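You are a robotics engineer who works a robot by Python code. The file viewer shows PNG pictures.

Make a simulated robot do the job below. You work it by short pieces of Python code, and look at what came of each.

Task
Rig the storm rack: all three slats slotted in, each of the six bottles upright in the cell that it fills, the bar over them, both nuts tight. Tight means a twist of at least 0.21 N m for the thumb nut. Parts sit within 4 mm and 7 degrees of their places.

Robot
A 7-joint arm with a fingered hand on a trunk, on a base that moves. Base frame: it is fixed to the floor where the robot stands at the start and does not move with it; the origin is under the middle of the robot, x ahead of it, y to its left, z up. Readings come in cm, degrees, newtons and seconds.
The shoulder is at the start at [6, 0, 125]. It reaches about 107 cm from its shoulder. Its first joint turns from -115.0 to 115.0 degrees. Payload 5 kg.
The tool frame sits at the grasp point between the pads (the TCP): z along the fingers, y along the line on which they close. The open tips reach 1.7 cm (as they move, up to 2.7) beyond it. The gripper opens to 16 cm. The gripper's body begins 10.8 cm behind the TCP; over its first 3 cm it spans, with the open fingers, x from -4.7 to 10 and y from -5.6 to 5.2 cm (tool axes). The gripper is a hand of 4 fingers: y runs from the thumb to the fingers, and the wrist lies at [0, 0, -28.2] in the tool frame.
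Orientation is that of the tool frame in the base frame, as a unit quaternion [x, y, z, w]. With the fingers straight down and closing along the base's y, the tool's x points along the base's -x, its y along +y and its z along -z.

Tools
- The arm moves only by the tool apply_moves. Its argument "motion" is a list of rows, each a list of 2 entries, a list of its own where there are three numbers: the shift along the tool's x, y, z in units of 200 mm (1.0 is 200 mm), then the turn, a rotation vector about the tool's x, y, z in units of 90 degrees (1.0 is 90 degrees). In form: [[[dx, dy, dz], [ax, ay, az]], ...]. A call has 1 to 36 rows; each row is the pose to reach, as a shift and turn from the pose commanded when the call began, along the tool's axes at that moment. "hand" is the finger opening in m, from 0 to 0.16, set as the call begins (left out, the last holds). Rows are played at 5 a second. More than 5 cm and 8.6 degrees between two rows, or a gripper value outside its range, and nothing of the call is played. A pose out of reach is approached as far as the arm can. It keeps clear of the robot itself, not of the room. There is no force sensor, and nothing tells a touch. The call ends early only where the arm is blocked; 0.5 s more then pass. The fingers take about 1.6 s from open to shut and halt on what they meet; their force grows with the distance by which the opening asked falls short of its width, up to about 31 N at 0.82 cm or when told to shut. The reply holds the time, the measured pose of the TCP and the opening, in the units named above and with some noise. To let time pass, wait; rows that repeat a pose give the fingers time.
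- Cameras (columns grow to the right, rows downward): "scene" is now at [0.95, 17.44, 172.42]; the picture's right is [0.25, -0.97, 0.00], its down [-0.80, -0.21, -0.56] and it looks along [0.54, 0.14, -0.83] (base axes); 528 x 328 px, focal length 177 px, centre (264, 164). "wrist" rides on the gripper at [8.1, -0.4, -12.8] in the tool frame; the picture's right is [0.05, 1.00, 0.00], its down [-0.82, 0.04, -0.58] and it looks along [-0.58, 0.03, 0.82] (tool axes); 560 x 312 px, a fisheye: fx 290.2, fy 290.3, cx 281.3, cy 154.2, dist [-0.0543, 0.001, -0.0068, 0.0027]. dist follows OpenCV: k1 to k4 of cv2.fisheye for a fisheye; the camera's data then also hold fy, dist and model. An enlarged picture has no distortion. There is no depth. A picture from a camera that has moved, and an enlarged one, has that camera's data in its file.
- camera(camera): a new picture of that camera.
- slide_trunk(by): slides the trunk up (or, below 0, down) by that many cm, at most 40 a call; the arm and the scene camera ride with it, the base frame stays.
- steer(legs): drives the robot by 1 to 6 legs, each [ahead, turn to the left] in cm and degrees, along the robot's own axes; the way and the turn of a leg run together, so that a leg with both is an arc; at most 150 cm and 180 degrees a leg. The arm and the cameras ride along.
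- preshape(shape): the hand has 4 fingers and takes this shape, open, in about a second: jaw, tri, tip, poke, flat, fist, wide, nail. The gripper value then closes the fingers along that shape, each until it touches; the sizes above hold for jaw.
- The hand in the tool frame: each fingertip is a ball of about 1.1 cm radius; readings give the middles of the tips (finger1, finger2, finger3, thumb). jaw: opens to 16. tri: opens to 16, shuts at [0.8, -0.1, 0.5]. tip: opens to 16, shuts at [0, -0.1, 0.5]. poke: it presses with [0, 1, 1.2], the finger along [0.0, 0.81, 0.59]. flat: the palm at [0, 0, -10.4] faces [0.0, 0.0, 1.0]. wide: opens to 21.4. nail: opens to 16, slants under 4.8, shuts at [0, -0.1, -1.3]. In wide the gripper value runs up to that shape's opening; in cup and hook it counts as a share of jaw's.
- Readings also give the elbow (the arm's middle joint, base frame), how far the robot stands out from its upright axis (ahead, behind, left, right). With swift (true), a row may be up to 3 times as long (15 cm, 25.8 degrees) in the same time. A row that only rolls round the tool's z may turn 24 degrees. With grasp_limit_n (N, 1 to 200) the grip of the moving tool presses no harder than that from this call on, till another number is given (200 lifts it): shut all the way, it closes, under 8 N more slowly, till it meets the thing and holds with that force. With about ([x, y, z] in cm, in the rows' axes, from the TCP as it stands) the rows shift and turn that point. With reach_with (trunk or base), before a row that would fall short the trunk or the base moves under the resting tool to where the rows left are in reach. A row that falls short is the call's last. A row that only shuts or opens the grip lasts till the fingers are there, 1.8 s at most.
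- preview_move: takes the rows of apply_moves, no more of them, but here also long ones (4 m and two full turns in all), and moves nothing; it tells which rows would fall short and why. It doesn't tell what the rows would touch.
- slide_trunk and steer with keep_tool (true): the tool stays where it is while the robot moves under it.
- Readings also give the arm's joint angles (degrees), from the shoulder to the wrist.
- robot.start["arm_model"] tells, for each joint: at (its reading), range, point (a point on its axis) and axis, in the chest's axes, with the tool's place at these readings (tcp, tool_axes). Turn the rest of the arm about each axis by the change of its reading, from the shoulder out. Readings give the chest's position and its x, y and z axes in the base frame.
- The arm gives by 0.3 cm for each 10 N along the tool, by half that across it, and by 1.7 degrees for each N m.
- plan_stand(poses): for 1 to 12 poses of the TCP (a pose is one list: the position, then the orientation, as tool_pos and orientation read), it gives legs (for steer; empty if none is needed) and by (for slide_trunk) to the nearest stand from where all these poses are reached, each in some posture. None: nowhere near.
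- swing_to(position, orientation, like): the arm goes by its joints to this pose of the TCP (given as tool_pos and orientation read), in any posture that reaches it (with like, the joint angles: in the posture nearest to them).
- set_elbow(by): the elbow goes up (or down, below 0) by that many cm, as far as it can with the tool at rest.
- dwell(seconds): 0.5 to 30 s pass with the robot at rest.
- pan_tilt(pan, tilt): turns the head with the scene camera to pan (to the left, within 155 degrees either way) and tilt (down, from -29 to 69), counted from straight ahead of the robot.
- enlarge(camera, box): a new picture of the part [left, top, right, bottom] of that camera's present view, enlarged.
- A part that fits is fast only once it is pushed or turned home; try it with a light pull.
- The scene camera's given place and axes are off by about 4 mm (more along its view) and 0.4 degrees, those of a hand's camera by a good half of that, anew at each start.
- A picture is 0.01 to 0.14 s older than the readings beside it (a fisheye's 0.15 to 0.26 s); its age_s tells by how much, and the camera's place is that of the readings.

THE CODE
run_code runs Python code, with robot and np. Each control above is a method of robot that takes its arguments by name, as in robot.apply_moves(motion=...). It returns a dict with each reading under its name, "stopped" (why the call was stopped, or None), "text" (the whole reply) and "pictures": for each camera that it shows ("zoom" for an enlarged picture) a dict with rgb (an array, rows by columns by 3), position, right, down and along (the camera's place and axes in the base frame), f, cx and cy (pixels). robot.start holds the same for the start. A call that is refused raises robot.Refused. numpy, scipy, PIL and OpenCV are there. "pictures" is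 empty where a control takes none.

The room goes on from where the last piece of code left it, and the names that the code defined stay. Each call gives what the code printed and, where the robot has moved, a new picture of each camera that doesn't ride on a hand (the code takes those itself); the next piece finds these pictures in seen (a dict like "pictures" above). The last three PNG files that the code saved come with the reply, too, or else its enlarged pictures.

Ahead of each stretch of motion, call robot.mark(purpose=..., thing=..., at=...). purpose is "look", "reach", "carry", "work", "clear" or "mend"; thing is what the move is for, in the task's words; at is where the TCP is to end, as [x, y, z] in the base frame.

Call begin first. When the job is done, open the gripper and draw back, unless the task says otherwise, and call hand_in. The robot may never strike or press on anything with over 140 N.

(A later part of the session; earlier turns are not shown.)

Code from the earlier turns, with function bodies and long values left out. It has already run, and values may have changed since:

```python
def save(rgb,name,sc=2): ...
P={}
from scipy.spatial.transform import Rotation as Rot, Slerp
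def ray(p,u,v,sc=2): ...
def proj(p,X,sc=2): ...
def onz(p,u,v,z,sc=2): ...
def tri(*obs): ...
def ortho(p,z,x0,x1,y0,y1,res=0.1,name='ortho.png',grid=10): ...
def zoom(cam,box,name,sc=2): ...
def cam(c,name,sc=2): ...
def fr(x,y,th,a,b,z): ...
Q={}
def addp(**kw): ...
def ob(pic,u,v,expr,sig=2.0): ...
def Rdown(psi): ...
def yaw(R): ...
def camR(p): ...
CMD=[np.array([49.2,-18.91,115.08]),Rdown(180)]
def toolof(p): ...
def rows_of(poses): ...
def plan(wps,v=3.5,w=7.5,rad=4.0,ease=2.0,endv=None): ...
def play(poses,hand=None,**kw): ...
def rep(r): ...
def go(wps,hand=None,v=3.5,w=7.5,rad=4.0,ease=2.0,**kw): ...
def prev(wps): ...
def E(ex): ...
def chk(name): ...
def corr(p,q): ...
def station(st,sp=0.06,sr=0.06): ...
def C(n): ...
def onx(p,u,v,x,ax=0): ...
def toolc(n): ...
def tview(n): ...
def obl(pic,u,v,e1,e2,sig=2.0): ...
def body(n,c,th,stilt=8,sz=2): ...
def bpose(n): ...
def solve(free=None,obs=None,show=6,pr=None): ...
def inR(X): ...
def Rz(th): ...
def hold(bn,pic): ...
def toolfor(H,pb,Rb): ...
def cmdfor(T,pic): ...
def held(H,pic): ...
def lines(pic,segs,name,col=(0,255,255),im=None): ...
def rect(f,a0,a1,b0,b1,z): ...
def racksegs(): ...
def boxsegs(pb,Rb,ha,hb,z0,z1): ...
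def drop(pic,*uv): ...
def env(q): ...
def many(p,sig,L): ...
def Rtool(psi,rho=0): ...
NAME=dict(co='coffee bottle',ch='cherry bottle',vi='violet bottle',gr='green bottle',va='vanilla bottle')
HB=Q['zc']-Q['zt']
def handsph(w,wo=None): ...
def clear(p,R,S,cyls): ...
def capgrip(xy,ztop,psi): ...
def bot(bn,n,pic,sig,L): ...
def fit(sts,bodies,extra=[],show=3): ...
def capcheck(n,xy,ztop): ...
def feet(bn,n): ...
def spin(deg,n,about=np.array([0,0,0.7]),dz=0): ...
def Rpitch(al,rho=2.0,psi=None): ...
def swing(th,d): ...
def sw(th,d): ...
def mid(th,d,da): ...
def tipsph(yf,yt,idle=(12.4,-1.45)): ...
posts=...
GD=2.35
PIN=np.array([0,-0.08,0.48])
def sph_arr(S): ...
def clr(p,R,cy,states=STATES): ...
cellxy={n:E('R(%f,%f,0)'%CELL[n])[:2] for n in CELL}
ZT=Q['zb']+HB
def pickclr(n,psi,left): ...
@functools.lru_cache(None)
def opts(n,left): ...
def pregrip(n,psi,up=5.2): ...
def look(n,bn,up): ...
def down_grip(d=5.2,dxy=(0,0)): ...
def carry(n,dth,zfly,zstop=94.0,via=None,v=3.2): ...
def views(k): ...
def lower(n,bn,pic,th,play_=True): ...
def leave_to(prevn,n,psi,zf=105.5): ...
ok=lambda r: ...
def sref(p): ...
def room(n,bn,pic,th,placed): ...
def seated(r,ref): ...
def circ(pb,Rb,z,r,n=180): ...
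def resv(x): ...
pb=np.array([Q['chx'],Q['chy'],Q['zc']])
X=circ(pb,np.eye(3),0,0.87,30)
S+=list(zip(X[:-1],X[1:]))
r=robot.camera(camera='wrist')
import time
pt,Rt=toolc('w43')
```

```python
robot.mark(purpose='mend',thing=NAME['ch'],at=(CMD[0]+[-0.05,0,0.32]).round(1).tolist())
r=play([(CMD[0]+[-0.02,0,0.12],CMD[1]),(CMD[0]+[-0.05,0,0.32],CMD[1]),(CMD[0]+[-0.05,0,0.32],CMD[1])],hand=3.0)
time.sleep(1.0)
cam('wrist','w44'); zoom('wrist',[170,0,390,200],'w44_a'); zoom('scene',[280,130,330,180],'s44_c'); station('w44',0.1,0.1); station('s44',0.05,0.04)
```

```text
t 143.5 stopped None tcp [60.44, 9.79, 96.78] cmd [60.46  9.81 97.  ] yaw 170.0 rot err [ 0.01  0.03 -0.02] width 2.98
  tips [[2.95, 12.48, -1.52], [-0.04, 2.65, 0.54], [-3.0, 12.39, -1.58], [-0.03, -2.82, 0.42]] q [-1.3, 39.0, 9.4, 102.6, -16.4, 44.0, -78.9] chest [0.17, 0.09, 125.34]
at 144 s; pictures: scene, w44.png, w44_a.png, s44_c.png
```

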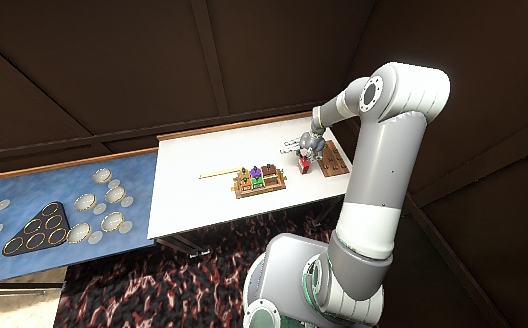

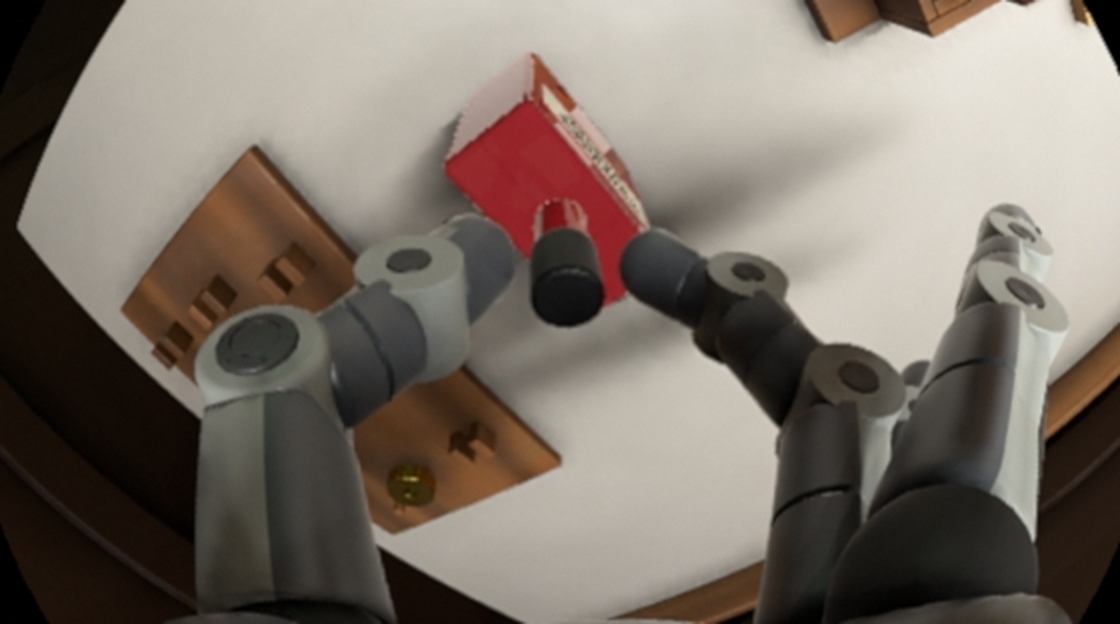

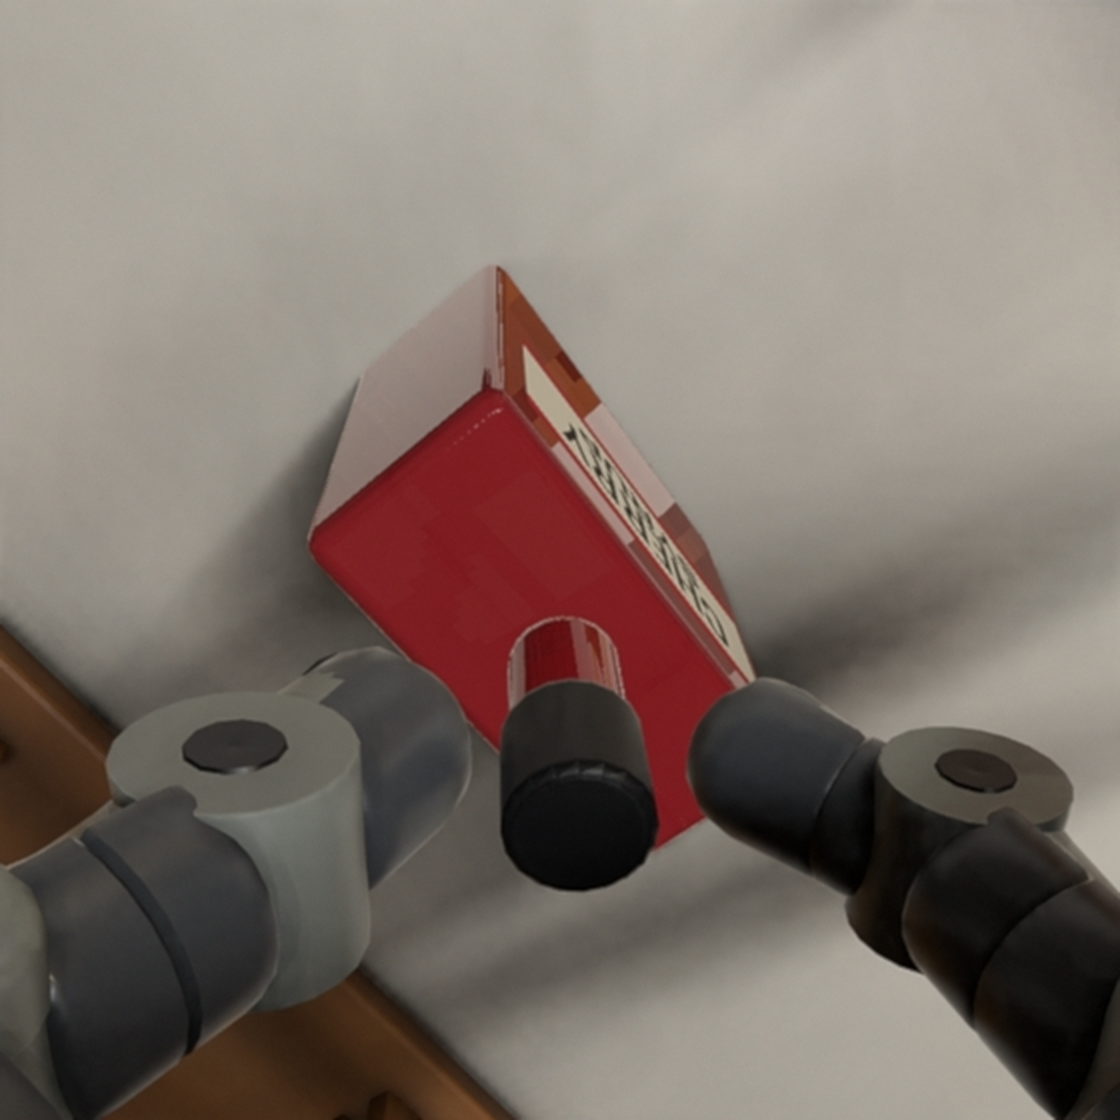

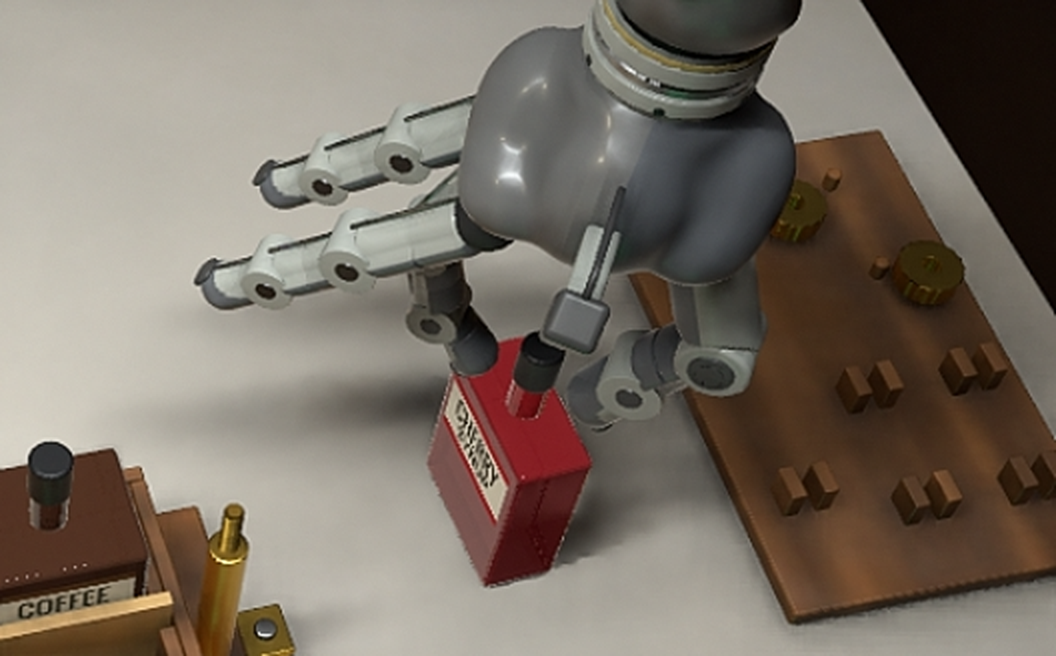

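```python
body('K2',[60.3,9.8,Q['zc']],32,stilt=0.3,sz=0.05)
bot('K2','ch','w44_a',2,[(497,263,-1,1,'f'),(497,385,-1,1,'s'),(304,545,-1,-1,'s'),(358,379,-1,-1,'f'),(579,827,0,0,'c')])
obl('w44_a',754,675,'K2(chA,chB,zt-zc)','K2(chA,chB,zh-zc)',2); obl('w44_a',735,682,'K2(-chA,chB,zh-zc)','K2(chA,chB,zh-zc)',3); obl('w44_a',408,658,'K2(-chA,-chB,zh-zc)','K2(chA,-chB,zh-zc)',2); obl('w44_a',680,833,'K2(chA,chB,zh-zc)','K2(chA,-chB,zh-zc)',2)
bot('K2','ch','s44_c',2,[(487,588,-1,1,'f'),(551,569,-1,-1,'f'),(592,465,-1,-1,'s'),(519,487,-1,1,'s'),(428,463,1,1,'f')])
many('s44_c',2,[(233,512,'R(ap,-Bp,zp)'),(265,630,'R(0,-Bs,zsc)')])
fit(['w44','s44'],['K2'])
pt,Rt=toolc('w44'); pb,Rb=bpose('K2'); print('neck in tool',Rt.T@(pb-[0,0,2.1]-pt), pt, pb)
print('cap by ray',Rt.T@(onz(C('w44_a'),579,827,Q['zc'])-[0,0,2.1]-pt))
```

```text
w44_dx=-0.01±0.07, w44_ex=-0.02±0.09, w44_dy=-0.03±0.06, w44_ey=0.02±0.09, w44_dz=-0.09±0.07, w44_ez=-0.00±0.10, s44_dx=0.02±0.05, s44_ex=0.00±0.03, s44_dy=-0.00±0.04, s44_ey=-0.03±0.03, s44_dz=0.01±0.05, s44_ez=-0.00±0.04, K2x=60.17±0.07, K2y=9.83±0.06, K2z=98.42±0.05, K2th=30.42±0.36, K2pi=-0.15±0.18, K2ro=-0.22±0.19
rms 1.7871130610226773
w44_a (497, 385) K2(-1*chA,1*chB,zh-zc) [-6.5  1.7]
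w44_a (735, 682) (K2(-chA,chB,zh-zc),K2(chA,chB,zh-zc)) [-9.21 -0.  ]
w44_a (497, 263) K2(-1*chA,1*chB,zt-zc) [-5.86  0.74]
neck in tool [ 0.46 -0.12  0.39] [60.64  9.85 96.72] [60.17  9.83 98.42]
cap by ray [ 0.45 -0.14  0.41]
at 144 s; pictures: none, as the robot has not moved
```

```python
dth=117.85-Q['K2th']
for psi in(170+dth,166+dth):
    g=capgrip(cellxy['ch'],ZT+0.3,psi)
    print(psi,{m:round(float(clr(g[0],g[1],(*cellxy[m],0.9,ZT))),2) for m in('co','gr','vi','va','or')},[round(float(clr(g[0],g[1],c)),2) for c in posts.values()])
d=CMD[1]@[0.38,-0.02,0]; d[2]=-0.05
robot.mark(purpose='reach',thing=NAME['ch'],at=(CMD[0]+d).round(1).tolist())
go([(CMD[0]+d,CMD[1])],v=0.4,ease=1)
r=play([(CMD[0],CMD[1])],hand=0,grasp_limit_n=200)
print(ok(r))
if ok(r):
    r=carry('ch',dth,101.5,zstop=94.2)
    views(45)
```

```text
257.43154436806725 {'co': 1.13, 'gr': 2.18, 'vi': 6.88, 'va': 8.74, 'or': 4.55} [10.11, 2.12, 9.87, 2.79]
253.43154436806725 {'co': 1.39, 'gr': 1.73, 'vi': 6.63, 'va': 8.15, 'or': 3.93} [9.4, 1.91, 9.23, 2.68]
t 144.3 stopped None tcp [60.01, 9.85, 96.79] cmd [60.09  9.86 96.95] yaw 170.0 rot err [ 0.01  0.03 -0.02] width 2.97
  tips [[2.95, 12.48, -1.52], [-0.04, 2.65, 0.54], [-3.0, 12.39, -1.58], [-0.03, -2.82, 0.42]] q [-1.4, 38.6, 9.5, 103.6, -16.2, 43.4, -78.5] chest [0.15, 0.09, 125.34]
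t 146.6 stopped None tcp [60.06, 9.86, 96.78] cmd [60.09  9.86 96.95] yaw 169.9 rot err [0.01 0.03 0.1 ] width 1.17
  tips [[3.02, 10.44, 0.08], [0.09, 1.38, 0.53], [-3.01, 9.88, 0.28], [0.05, -1.79, 0.3]] q [-1.4, 38.6, 9.5, 103.5, -16.2, 43.5, -78.5] chest [0.18, 0.09, 125.34]
True
23
t 152.3 stopped None tcp [44.73, 24.49, 104.58] cmd [ 44.58  24.63 104.89] yaw 257.4 rot err [-0.26  0.03  0.02] width 1.17
  tips [[2.96, 9.98, 0.27], [0.09, 1.38, 0.53], [-3.01, 9.88, 0.28], [0.05, -1.79, 0.3]] q [-5.3, 24.7, 30.0, 117.0, -27.6, 51.8, -137.6] chest [0.19, 0.11, 125.36]
tool from cam [ 44.68  24.76 104.64] minus cmd [ 0.1   0.13 -0.24] rot [-0.22 -0.06 -0.12]
at 152 s; pictures: scene, w45.png, w45_a.png, s45_rack.png
```

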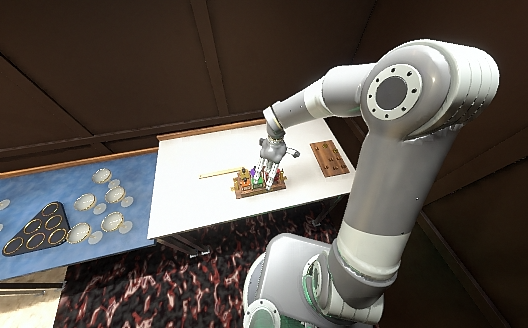

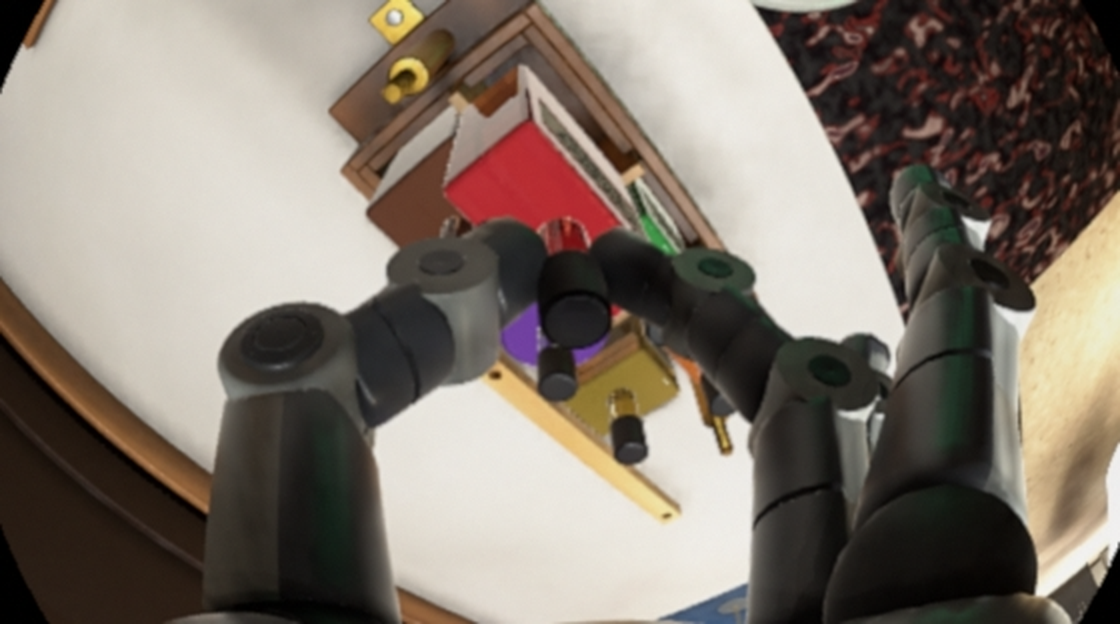

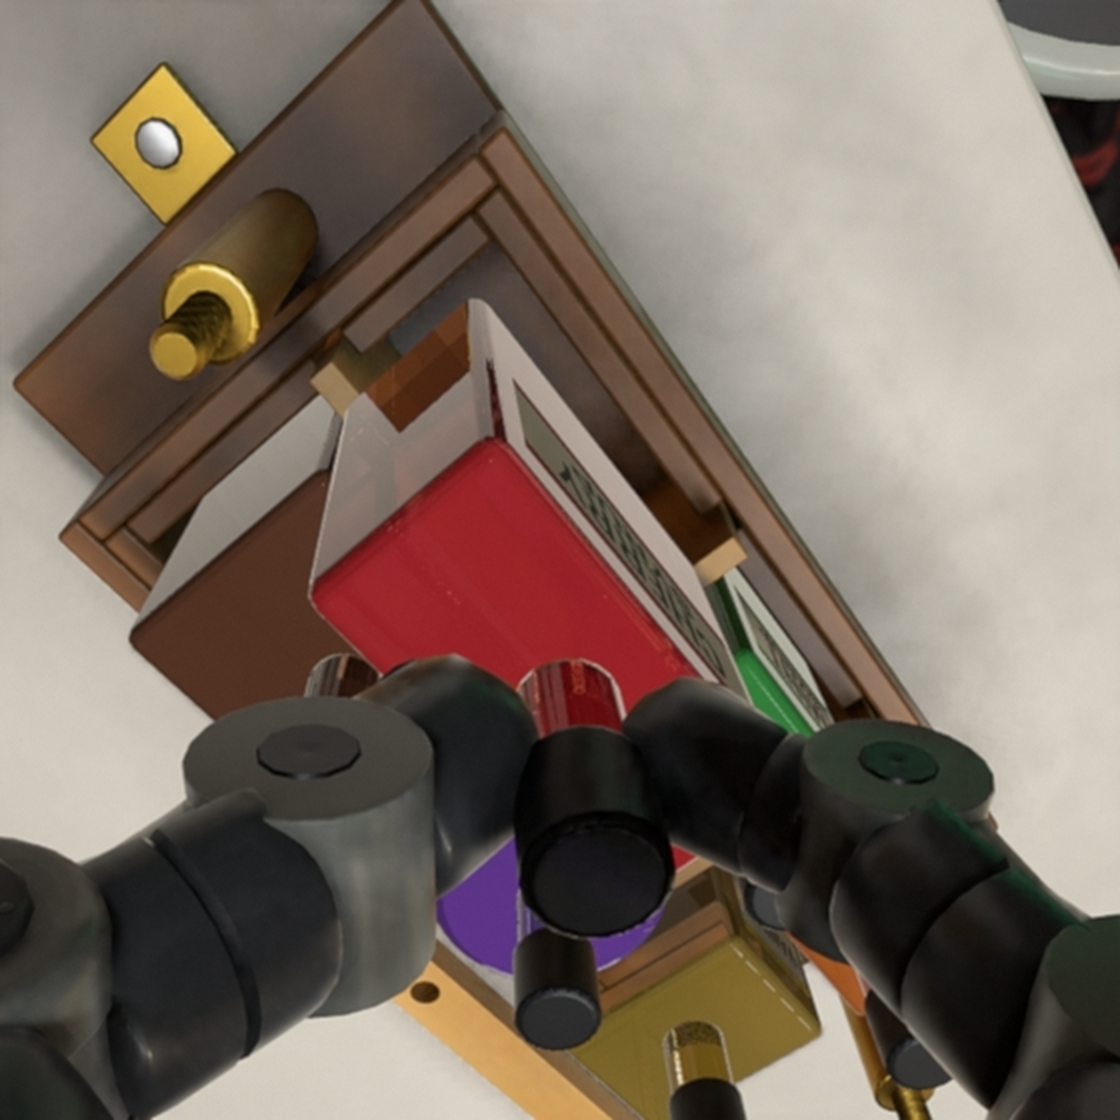

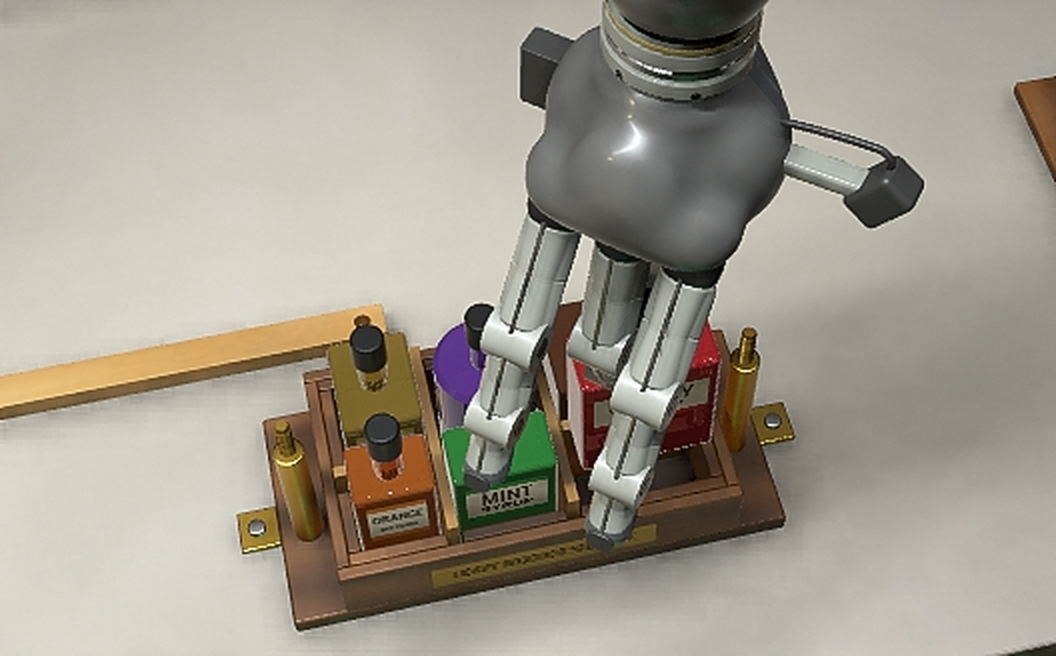

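```python
body('K3',[44.7,24.7,106.7],117.85)
bot('K3','ch','w45_a',2,[(474,295,-1,1,'f'),(494,433,-1,1,'s'),(308,595,-1,-1,'s'),(347,408,-1,-1,'f'),(597,881,0,0,'c')])
obl('w45_a',735,672,'K3(chA,chB,zt-zc)','K3(chA,chB,zh-zc)',2); obl('w45_a',690,577,'K3(-chA,chB,zt-zc)','K3(chA,chB,zt-zc)',2);obl('w45_a',380,675,'K3(-chA,-chB,zh-zc)','K3(chA,-chB,zh-zc)',2); obl('w45_a',686,863,'K3(chA,chB,zh-zc)','K3(chA,-chB,zh-zc)',2)
many('w45_a',2,[(174,356,'R(ap,-Bp,zp)'),(158,143,'R(0,-Bs,zsc)'),(14,383,'R(A0,-B0,zb)'),(60,537,'R(A0,-B1,zw)'),(504,126,'R(-A0,-B1,zw)'),(476,212,'R(-Ai,-Bi,zw)'),(425,992,'BAR(0,-barH,zbar)')])
bot('K3','ch','s45_rack',2,[(712,445,-1,1,'f'),(585,470,1,1,'f'),(720,364,-1,1,'s')])
sref('s45_rack')
fit(['w45','s45'],['K3'],show=5); feet('K3','ch')
pb,Rb=bpose('K3'); S=boxsegs(pb,Rb,Q['chA'],Q['chB'],Q['zh']-Q['zc'],-HB)
for p in('w45_a','s45_rack'): lines(p,S+racksegs(),p+'_o.png')
lower('ch','K3','w45',Q['rth']+90,play_=False); print(room('ch','K3','w45',Q['rth']+90,['co','gr','vi','or','va']))
```

```text
w45_dx=-0.06±0.05, w45_ex=0.07±0.09, w45_dy=-0.06±0.05, w45_ey=-0.12±0.11, w45_dz=0.04±0.07, w45_ez=-0.06±0.09, s45_dx=0.02±0.05, s45_ex=-0.00±0.03, s45_dy=0.00±0.04, s45_ey=-0.03±0.03, s45_dz=0.02±0.05, s45_ez=0.00±0.04, K3x=44.58±0.04, K3y=24.81±0.06, K3z=106.63±0.09, K3th=118.03±0.28, K3pi=1.34±0.23, K3ro=-1.63±0.20
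rms 3.6130522114196695
w45_a (476, 212) R(-Ai,-Bi,zw) [18.56 25.68]
w45_a (380, 675) (K3(-chA,-chB,zh-zc),K3(chA,-chB,zh-zc)) [6.44 0.  ]
w45_a (494, 433) K3(-1*chA,1*chB,zh-zc) [-0.99  5.17]
w45_a (14, 383) R(A0,-B0,zb) [-3.75  3.59]
w45_a (174, 356) R(ap,-Bp,zp) [ 1.09 -4.03]
-1 -1 [-1.37 -9.23 94.35]
-1 1 [-4.44 -9.24 94.26]
1 -1 [-1.39 -2.44 94.19]
1 1 [-4.47 -2.45 94.1 ]
cap [ -3.27  -5.55 106.63] cell (np.float64(-3.237782939333437), np.float64(-5.712496171969114))
shift [ 0.04 -0.12 -0.72] turn [ 0.42  2.07 -0.2 ] hold [-0.08  0.2  -1.93]
({'co': 1.19, 'gr': 2.03, 'vi': 6.92, 'or': 4.59, 'va': 8.72}, 1.79)
at 152 s; pictures: w45_a_o.png, s45_rack_o.png
```

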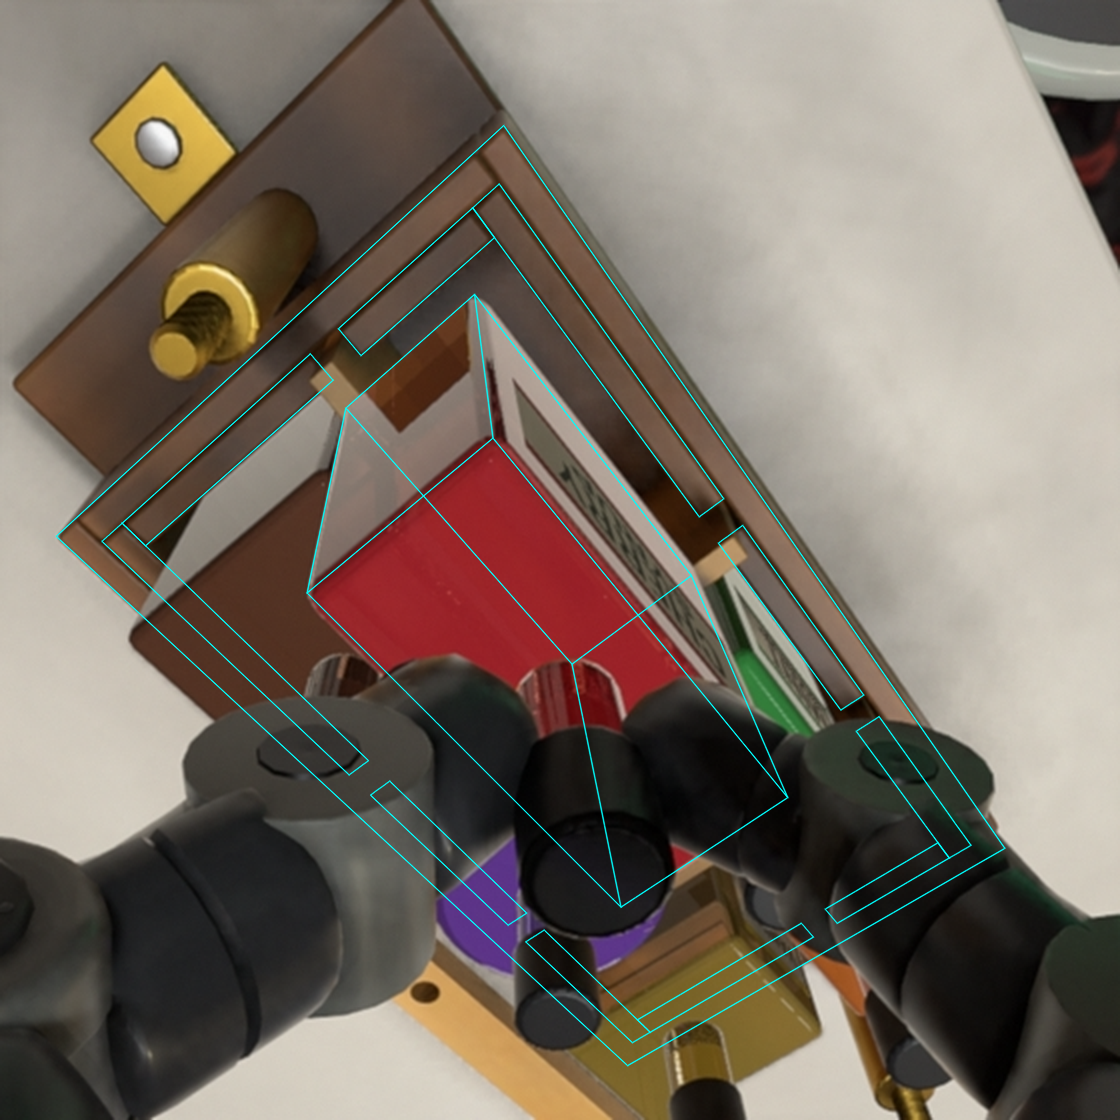

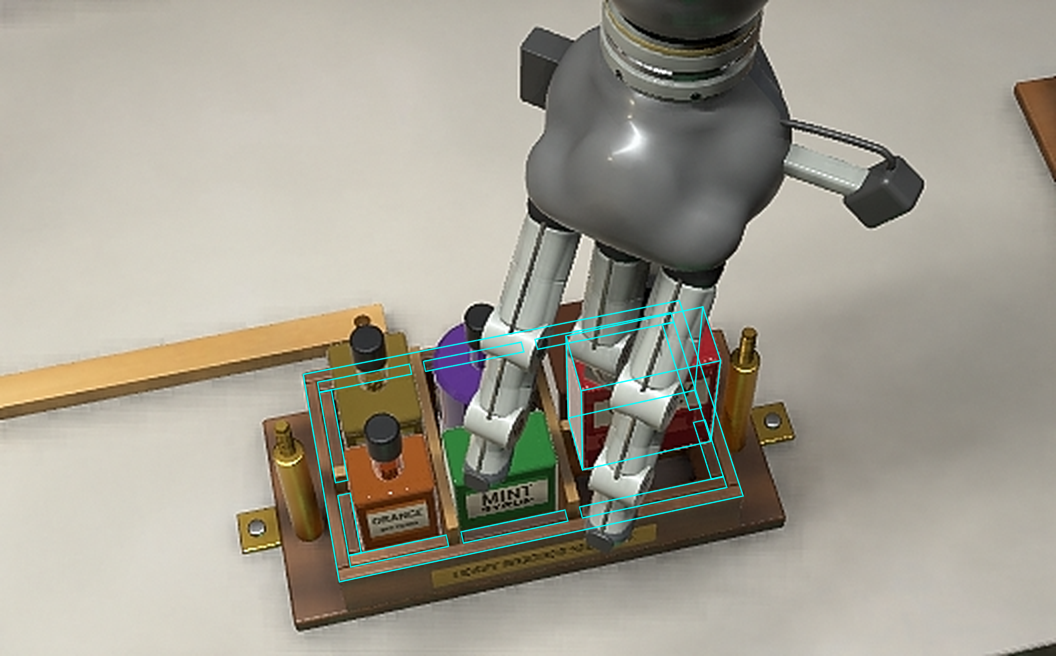

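```python
drop('w45_a',(476,212)); ob('w45_a',476,212,'R(-Ai,-Bi-lt,zw)',2); fit(['w45','s45'],['K3']); feet('K3','ch')
H=hold('K3','w45'); Rd=Rz(Q['rth']+90)
cs=[cmdfor(toolfor(H,np.r_[cellxy['ch'],z+HB],Rd),'w45') for z in(93.45,92.7,Q['zb']+0.2)]
cs[-1][0][2]=97.7; print(cs[0][0]-CMD[0],cs[-1][0])
robot.mark(purpose='carry',thing=NAME['ch'],at=cs[-1][0].round(1).tolist())
r=play(plan(cs,v=[0.3,0.6,1.1],w=1.0,rad=[0.15,0],ease=2))
views(46)
```

```text
w45_dx=-0.05±0.06, w45_ex=0.07±0.09, w45_dy=-0.09±0.04, w45_ey=-0.16±0.12, w45_dz=0.00±0.07, w45_ez=-0.00±0.08, s45_dx=0.02±0.05, s45_ex=-0.00±0.03, s45_dy=-0.00±0.04, s45_ey=-0.03±0.03, s45_dz=0.02±0.05, s45_ez=0.00±0.04, K3x=44.59±0.04, K3y=24.78±0.06, K3z=106.59±0.09, K3th=118.08±0.27, K3pi=1.36±0.23, K3ro=-1.66±0.20
rms 1.466614274990694
w45_a (380, 675) (K3(-chA,-chB,zh-zc),K3(chA,-chB,zh-zc)) [6.44 0.  ]
w45_a (494, 433) K3(-1*chA,1*chB,zh-zc) [-0.96  5.32]
w45_a (14, 383) R(A0,-B0,zb) [-2.87  4.3 ]
-1 -1 [-1.36 -9.25 94.31]
-1 1 [-4.44 -9.27 94.22]
1 -1 [-1.39 -2.46 94.15]
1 1 [-4.46 -2.48 94.06]
cap [ -3.27  -5.57 106.59] cell (np.float64(-3.237782939333437), np.float64(-5.712496171969114))
[ 0.02 -0.09 -0.73] [44.61 24.53 97.7 ]
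t 154.7 stopped None tcp [44.56, 24.45, 97.63] cmd [44.61 24.53 97.7 ] yaw 257.3 rot err [ 0.03  0.12 -0.14] width 1.17
  tips [[3.02, 9.36, 0.45], [-0.01, 1.36, 0.47], [-3.01, 9.88, 0.28], [0.05, -1.79, 0.3]] q [-7.4, 33.4, 27.0, 116.8, -29.7, 44.2, -133.0] chest [0.15, 0.08, 125.37]
tool from cam [44.65 24.54 97.76] minus cmd [0.05 0.01 0.06] rot [ 0.06  0.09 -0.24]
at 155 s; pictures: scene, w46.png, w46_a.png, s46_rack.png
```

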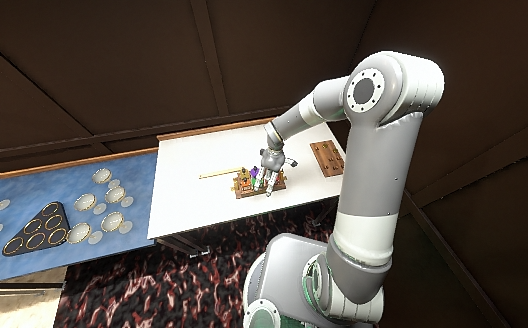

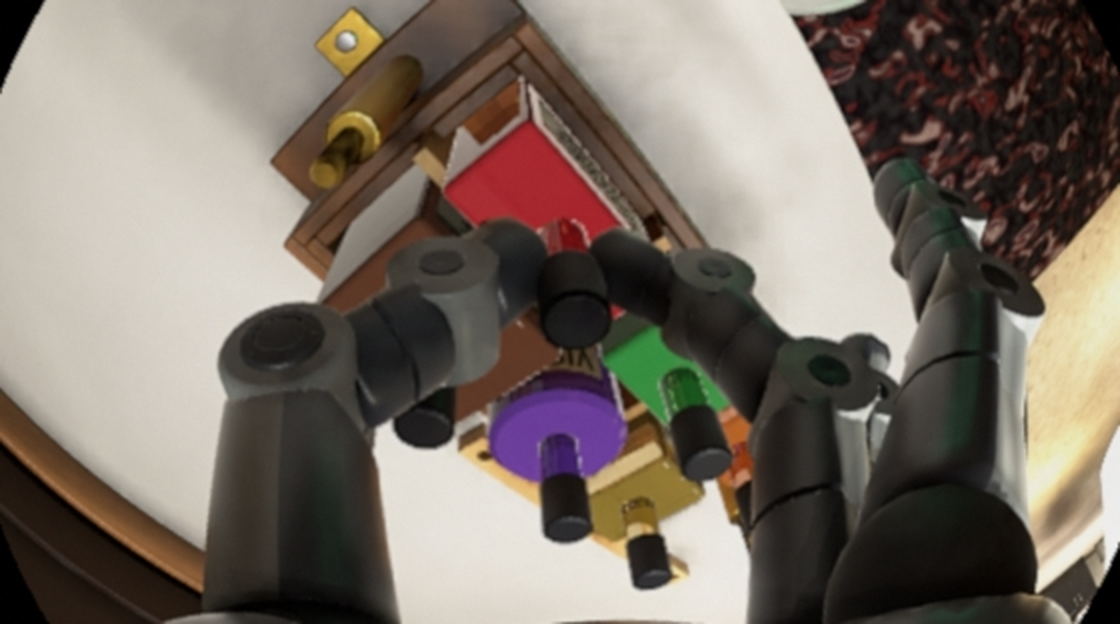

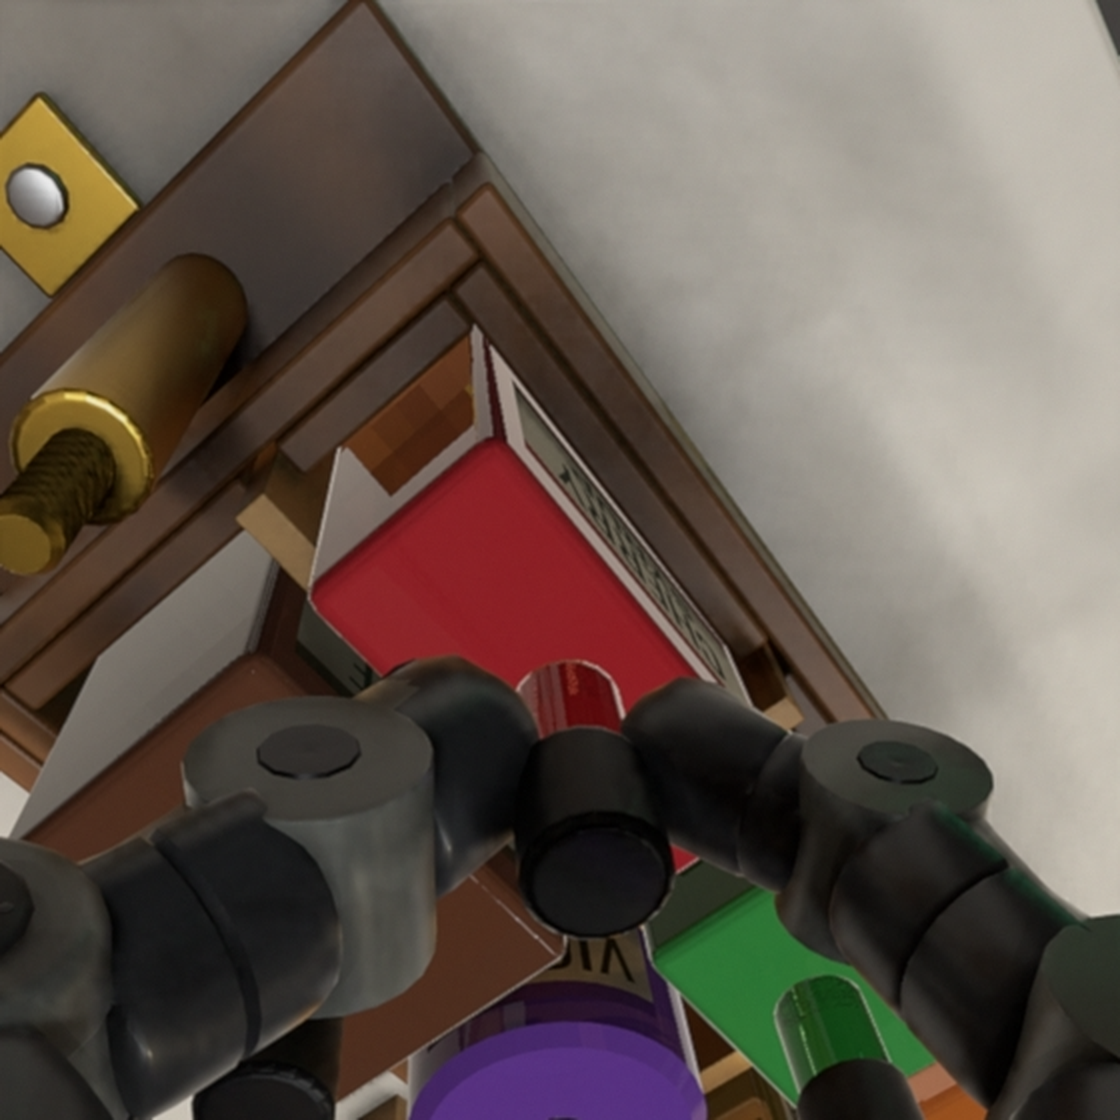

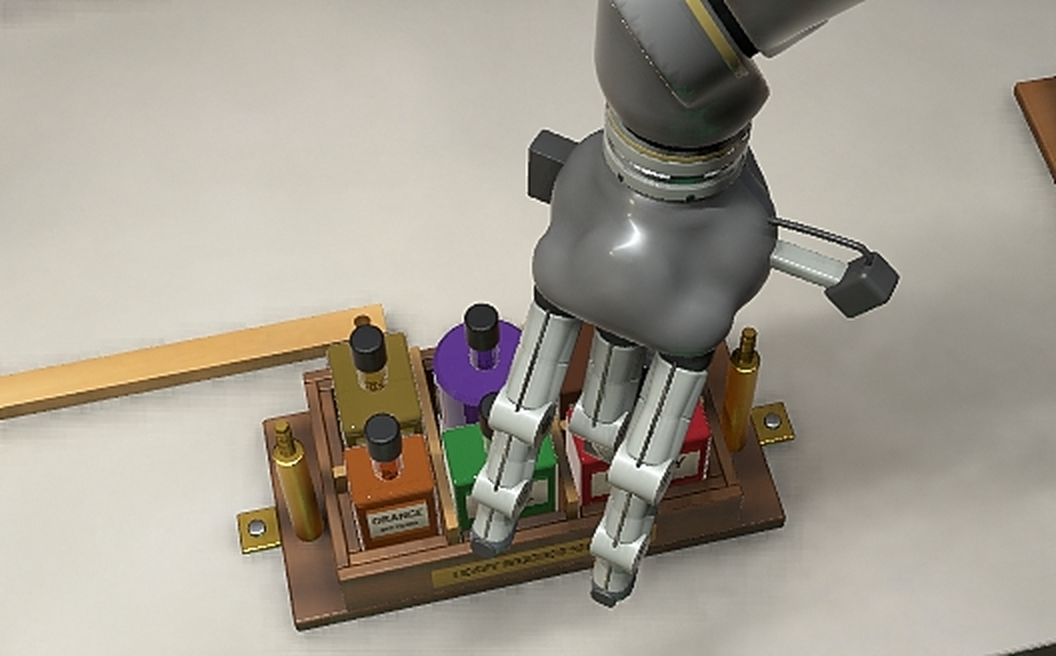

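```python
robot.mark(purpose='clear',thing=NAME['ch'],at=(CMD[0]+[0,0,7]).round(1).tolist())
play([(CMD[0],CMD[1])],hand=3.0)
GB=-2.0
pg=E('BAR(0,%g,zt)'%GB); Rb_=Rdown(Q['barth']+90)
robot.mark(purpose='reach',thing='bar',at=(pg+[0,0,0.4]).round(1).tolist())
p0=CMD[0].copy(); R0=CMD[1].copy()
Rm=Slerp([0,1],Rot.from_matrix([R0,Rb_]))
ps=plan([(p0+[0,0,3.8],R0),(np.r_[p0[:2],105.5],Rm(0.06).as_matrix()),(np.r_[pg[:2],105],Rm(0.92).as_matrix()),(np.r_[pg[:2],95.5],Rb_)],v=[2,2.6,3.6,2.4],w=8.0,rad=[0,3.5,4.0],ease=2.5); print(len(ps))
cy={m:(*cellxy[m],0.9,ZT) for m in cellxy}; cy.update(posts)
print([min(round(float(clr(p,R,c)),1) for m,c in cy.items() if m!='ch' or k>3) for k,(p,R) in enumerate(ps)])
r=play(ps)
r=robot.preshape(shape='nail'); rep(r)
cam('wrist','w47'); zoom('wrist',[170,40,390,312],'w47_a'); zoom('scene',[222,135,298,202],'s47_rack'); station('w47',0.1,0.1); station('s47',0.05,0.04)
```

```text
t 156.2 stopped None tcp [44.46, 24.46, 97.64] cmd [44.61 24.53 97.7 ] yaw 257.3 rot err [ 0.19  0.1  -0.14] width 3.48
  tips [[2.96, 12.36, -1.32], [0.0, 2.48, 0.56], [-3.07, 12.09, -1.19], [0.02, -3.11, 0.31]] q [-7.6, 33.4, 27.0, 117.0, -29.8, 44.1, -132.8] chest [0.11, 0.08, 125.36]
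25
[1.3, 1.4, 1.8, 3.0, 3.7, 4.1, 4.2, 4.3, 4.3, 4.0, 3.9, 3.9, 4.3, 4.1, 4.2, 4.8, 5.9, 7.2, 8.4, 9.2, 8.9, 7.7, 6.8, 6.4, 6.3]
t 161.7 stopped None tcp [46.95, 51.62, 95.27] cmd [47.1 51.4 95.5] yaw 117.9 rot err [ 0.2  -0.12  0.05] width 3.07
  tips [[3.03, 12.44, -1.53], [0.0, 2.48, 0.56], [-3.01, 12.5, -1.52], [-0.04, -2.79, 0.38]] q [-52.5, 52.7, -1.6, 77.3, -13.9, 58.5, 7.0] chest [0.14, 0.11, 125.37]
t 162.6 stopped None tcp [46.98, 51.61, 95.27] cmd [47.1 51.4 95.5] yaw 117.9 rot err [ 0.2  -0.12  0.05] width 16.0
  tips [[3.03, 12.44, -1.53], [0.02, 8.9, 0.71], [-3.01, 12.5, -1.52], [0.01, -8.9, 0.63]] q [-52.5, 52.6, -1.6, 77.4, -13.9, 58.5, 6.9] chest [0.16, 0.11, 125.37]
at 163 s; pictures: scene, w47.png, w47_a.png, s47_rack.png
```

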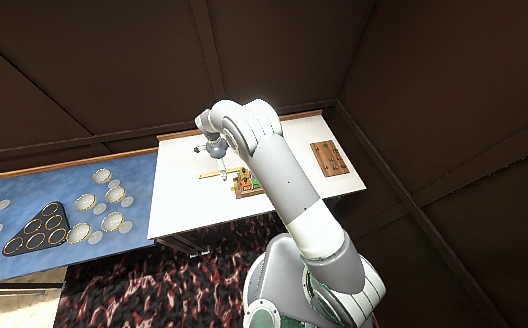

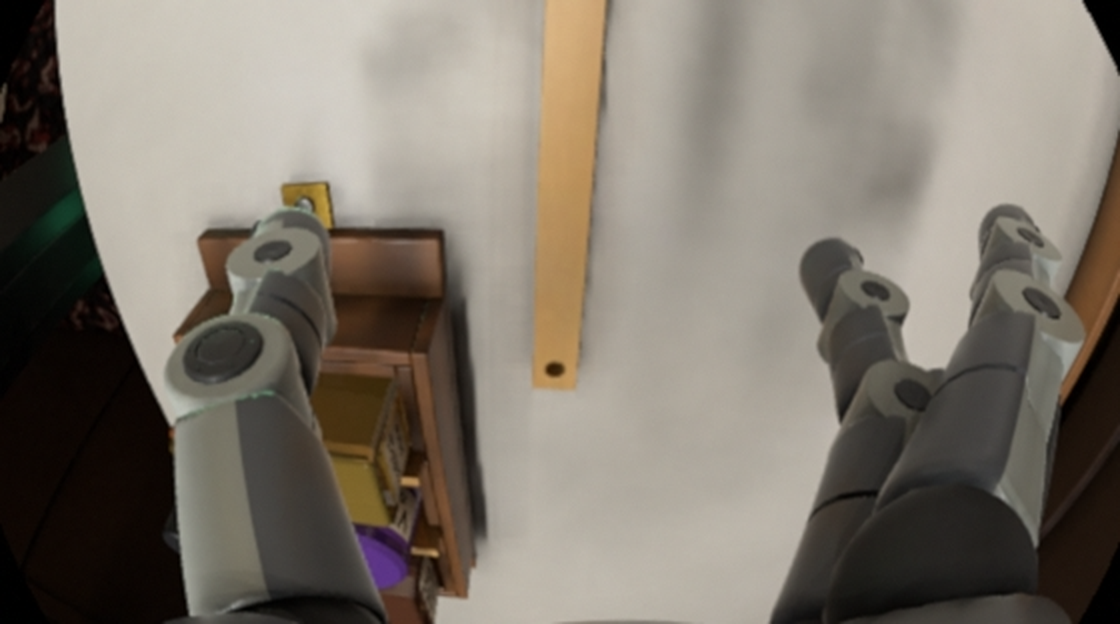

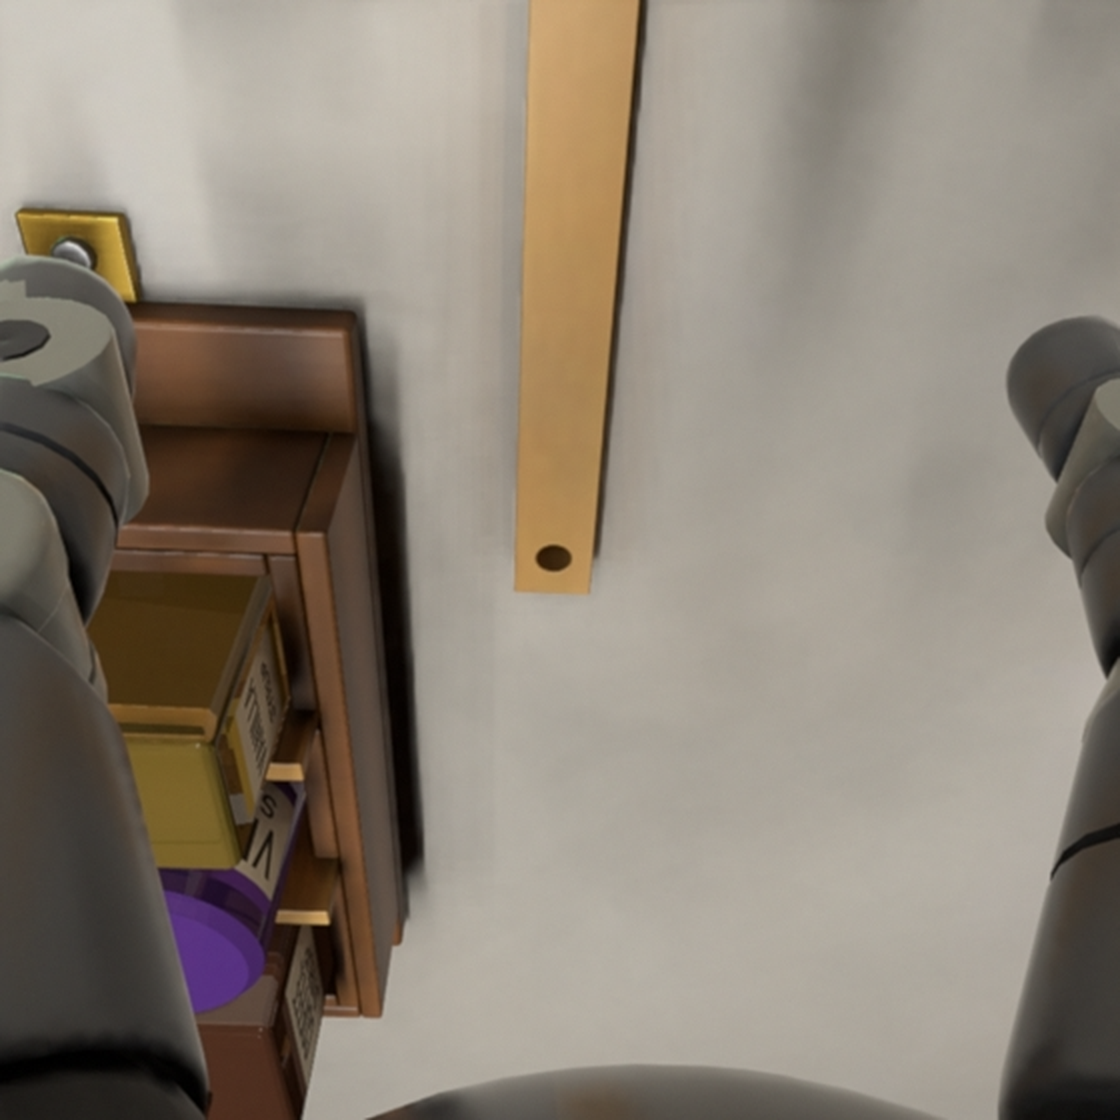

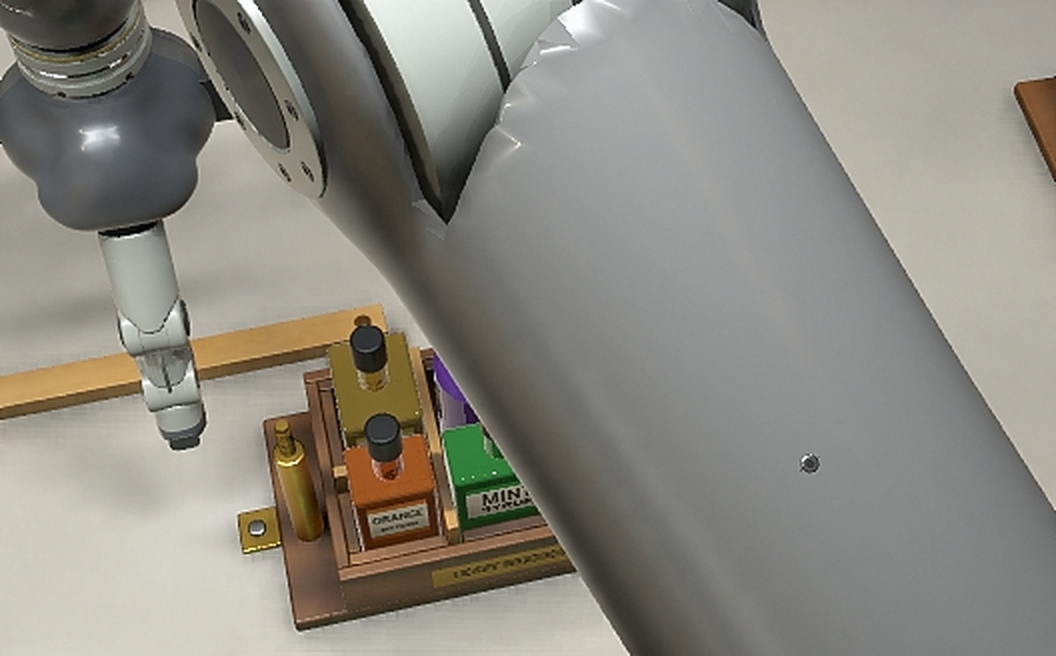

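```python
many('w47_a',2,[(356,313,'R(A0,B0,zt)'),(327,533,'R(A0,B1,zw)'),(382,1016,'R(A0,-B1,zw)')])
fit(['w47'],[])
c=C('w47_a'); pt,Rt=toolc('w47')
for uv in[(514,591),(589,594),(553,558),(535,558),(572,558),(529,2),(639,2)]:
    X=onz(c,*uv,Q['zbar']); print(uv,X,inR(X),Rt.T@(X-pt))
print(inR(E('BAR(0,-barH,zbar)')),inR(E('BAR(0,barH,zbar)')),pt-CMD[0])
zoom('wrist',[255,165,300,205],'w47_h'); station('w47')
```

```text
w47_dx=-0.09±0.05, w47_ex=0.05±0.09, w47_dy=0.13±0.07, w47_ey=0.01±0.10, w47_dz=-0.08±0.08, w47_ez=-0.04±0.09
rms 0.7055244318161144
w47_a (356, 313) R(A0,B0,zt) [ 1.72 -0.53]
w47_a (327, 533) R(A0,B1,zw) [-1.04 -0.99]
w47_a (382, 1016) R(A0,-B1,zw) [-0.78  0.27]
(514, 591) [51.4  41.07 87.34] [10.36  5.65 87.34] [-11.47  -1.05   8.  ]
(589, 594) [53.26 42.05 87.34] [12.46  5.65 87.34] [-11.48   1.04   7.99]
(553, 558) [51.72 42.68 87.34] [11.4   6.92 87.34] [-10.2   -0.02   7.99]
(535, 558) [51.3  42.43 87.34] [10.91  6.9  87.34] [-10.23  -0.51   8.  ]
(572, 558) [52.17 42.95 87.34] [11.91  6.95 87.34] [-10.17   0.5    7.99]
(529, 2) [44.25 54.61 87.34] [10.36 20.96 87.34] [ 3.83 -1.05  8.  ]
(639, 2) [46.06 55.68 87.34] [12.46 21.06 87.34] [3.94 1.06 7.99]
[11.39  6.9  87.34] [11.35 30.68 87.34] [-0.11  0.32 -0.17]
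at 163 s; pictures: w47_h.png
```

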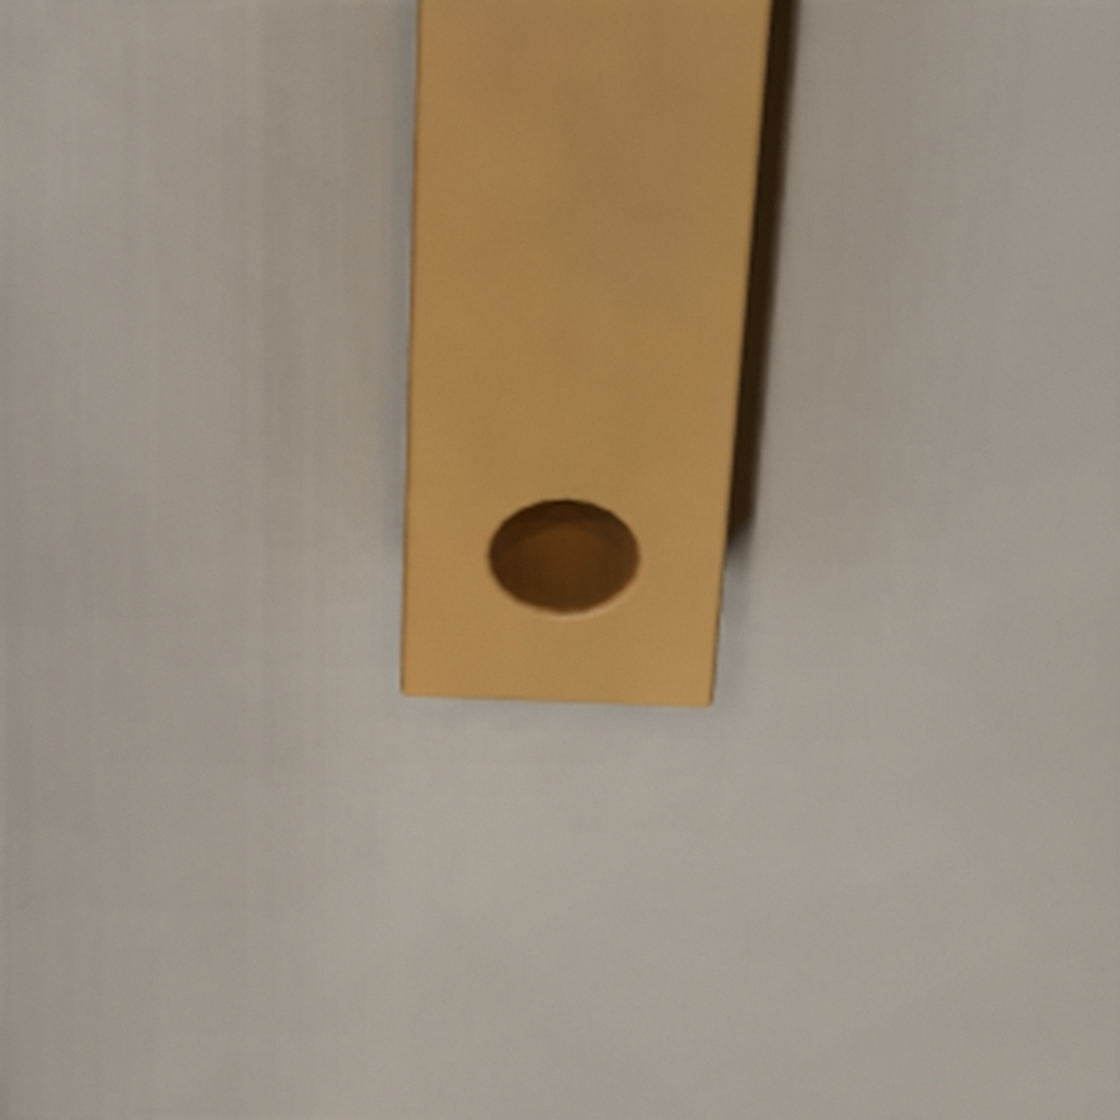

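```python
p=CMD[0]+CMD[1]@[-0.25,0.08,0]; p[2]=88.4
robot.mark(purpose='reach',thing='bar',at=[round(p[0],1),round(p[1],1),86.6])
r=go([(p,CMD[1])],hand=3.1,v=1.1,ease=2)
cam('wrist','w48'); zoom('wrist',[170,40,390,260],'w48_a'); zoom('scene',[200,150,250,200],'s48_b'); station('w48',0.1,0.1); station('s48',0.05,0.04); chk('w48')
```

```text
t 164.9 stopped None tcp [47.23, 51.34, 88.12] cmd [47.28 51.21 88.4 ] yaw 117.9 rot err [ 0.2  -0.12  0.05] width 4.19
  tips [[3.03, 12.44, -1.53], [0.03, 2.54, -1.13], [-3.01, 12.5, -1.52], [0.01, -3.13, -1.45]] q [-51.8, 59.6, -1.1, 75.8, -12.3, 52.1, 8.6] chest [0.16, 0.12, 125.37]
tool from cam [47.2  51.29 88.19] minus cmd [-0.08  0.08 -0.21] rot [ 0.14 -0.1   0.07]
at 165 s; pictures: scene, w48.png, w48_a.png, s48_b.png
```

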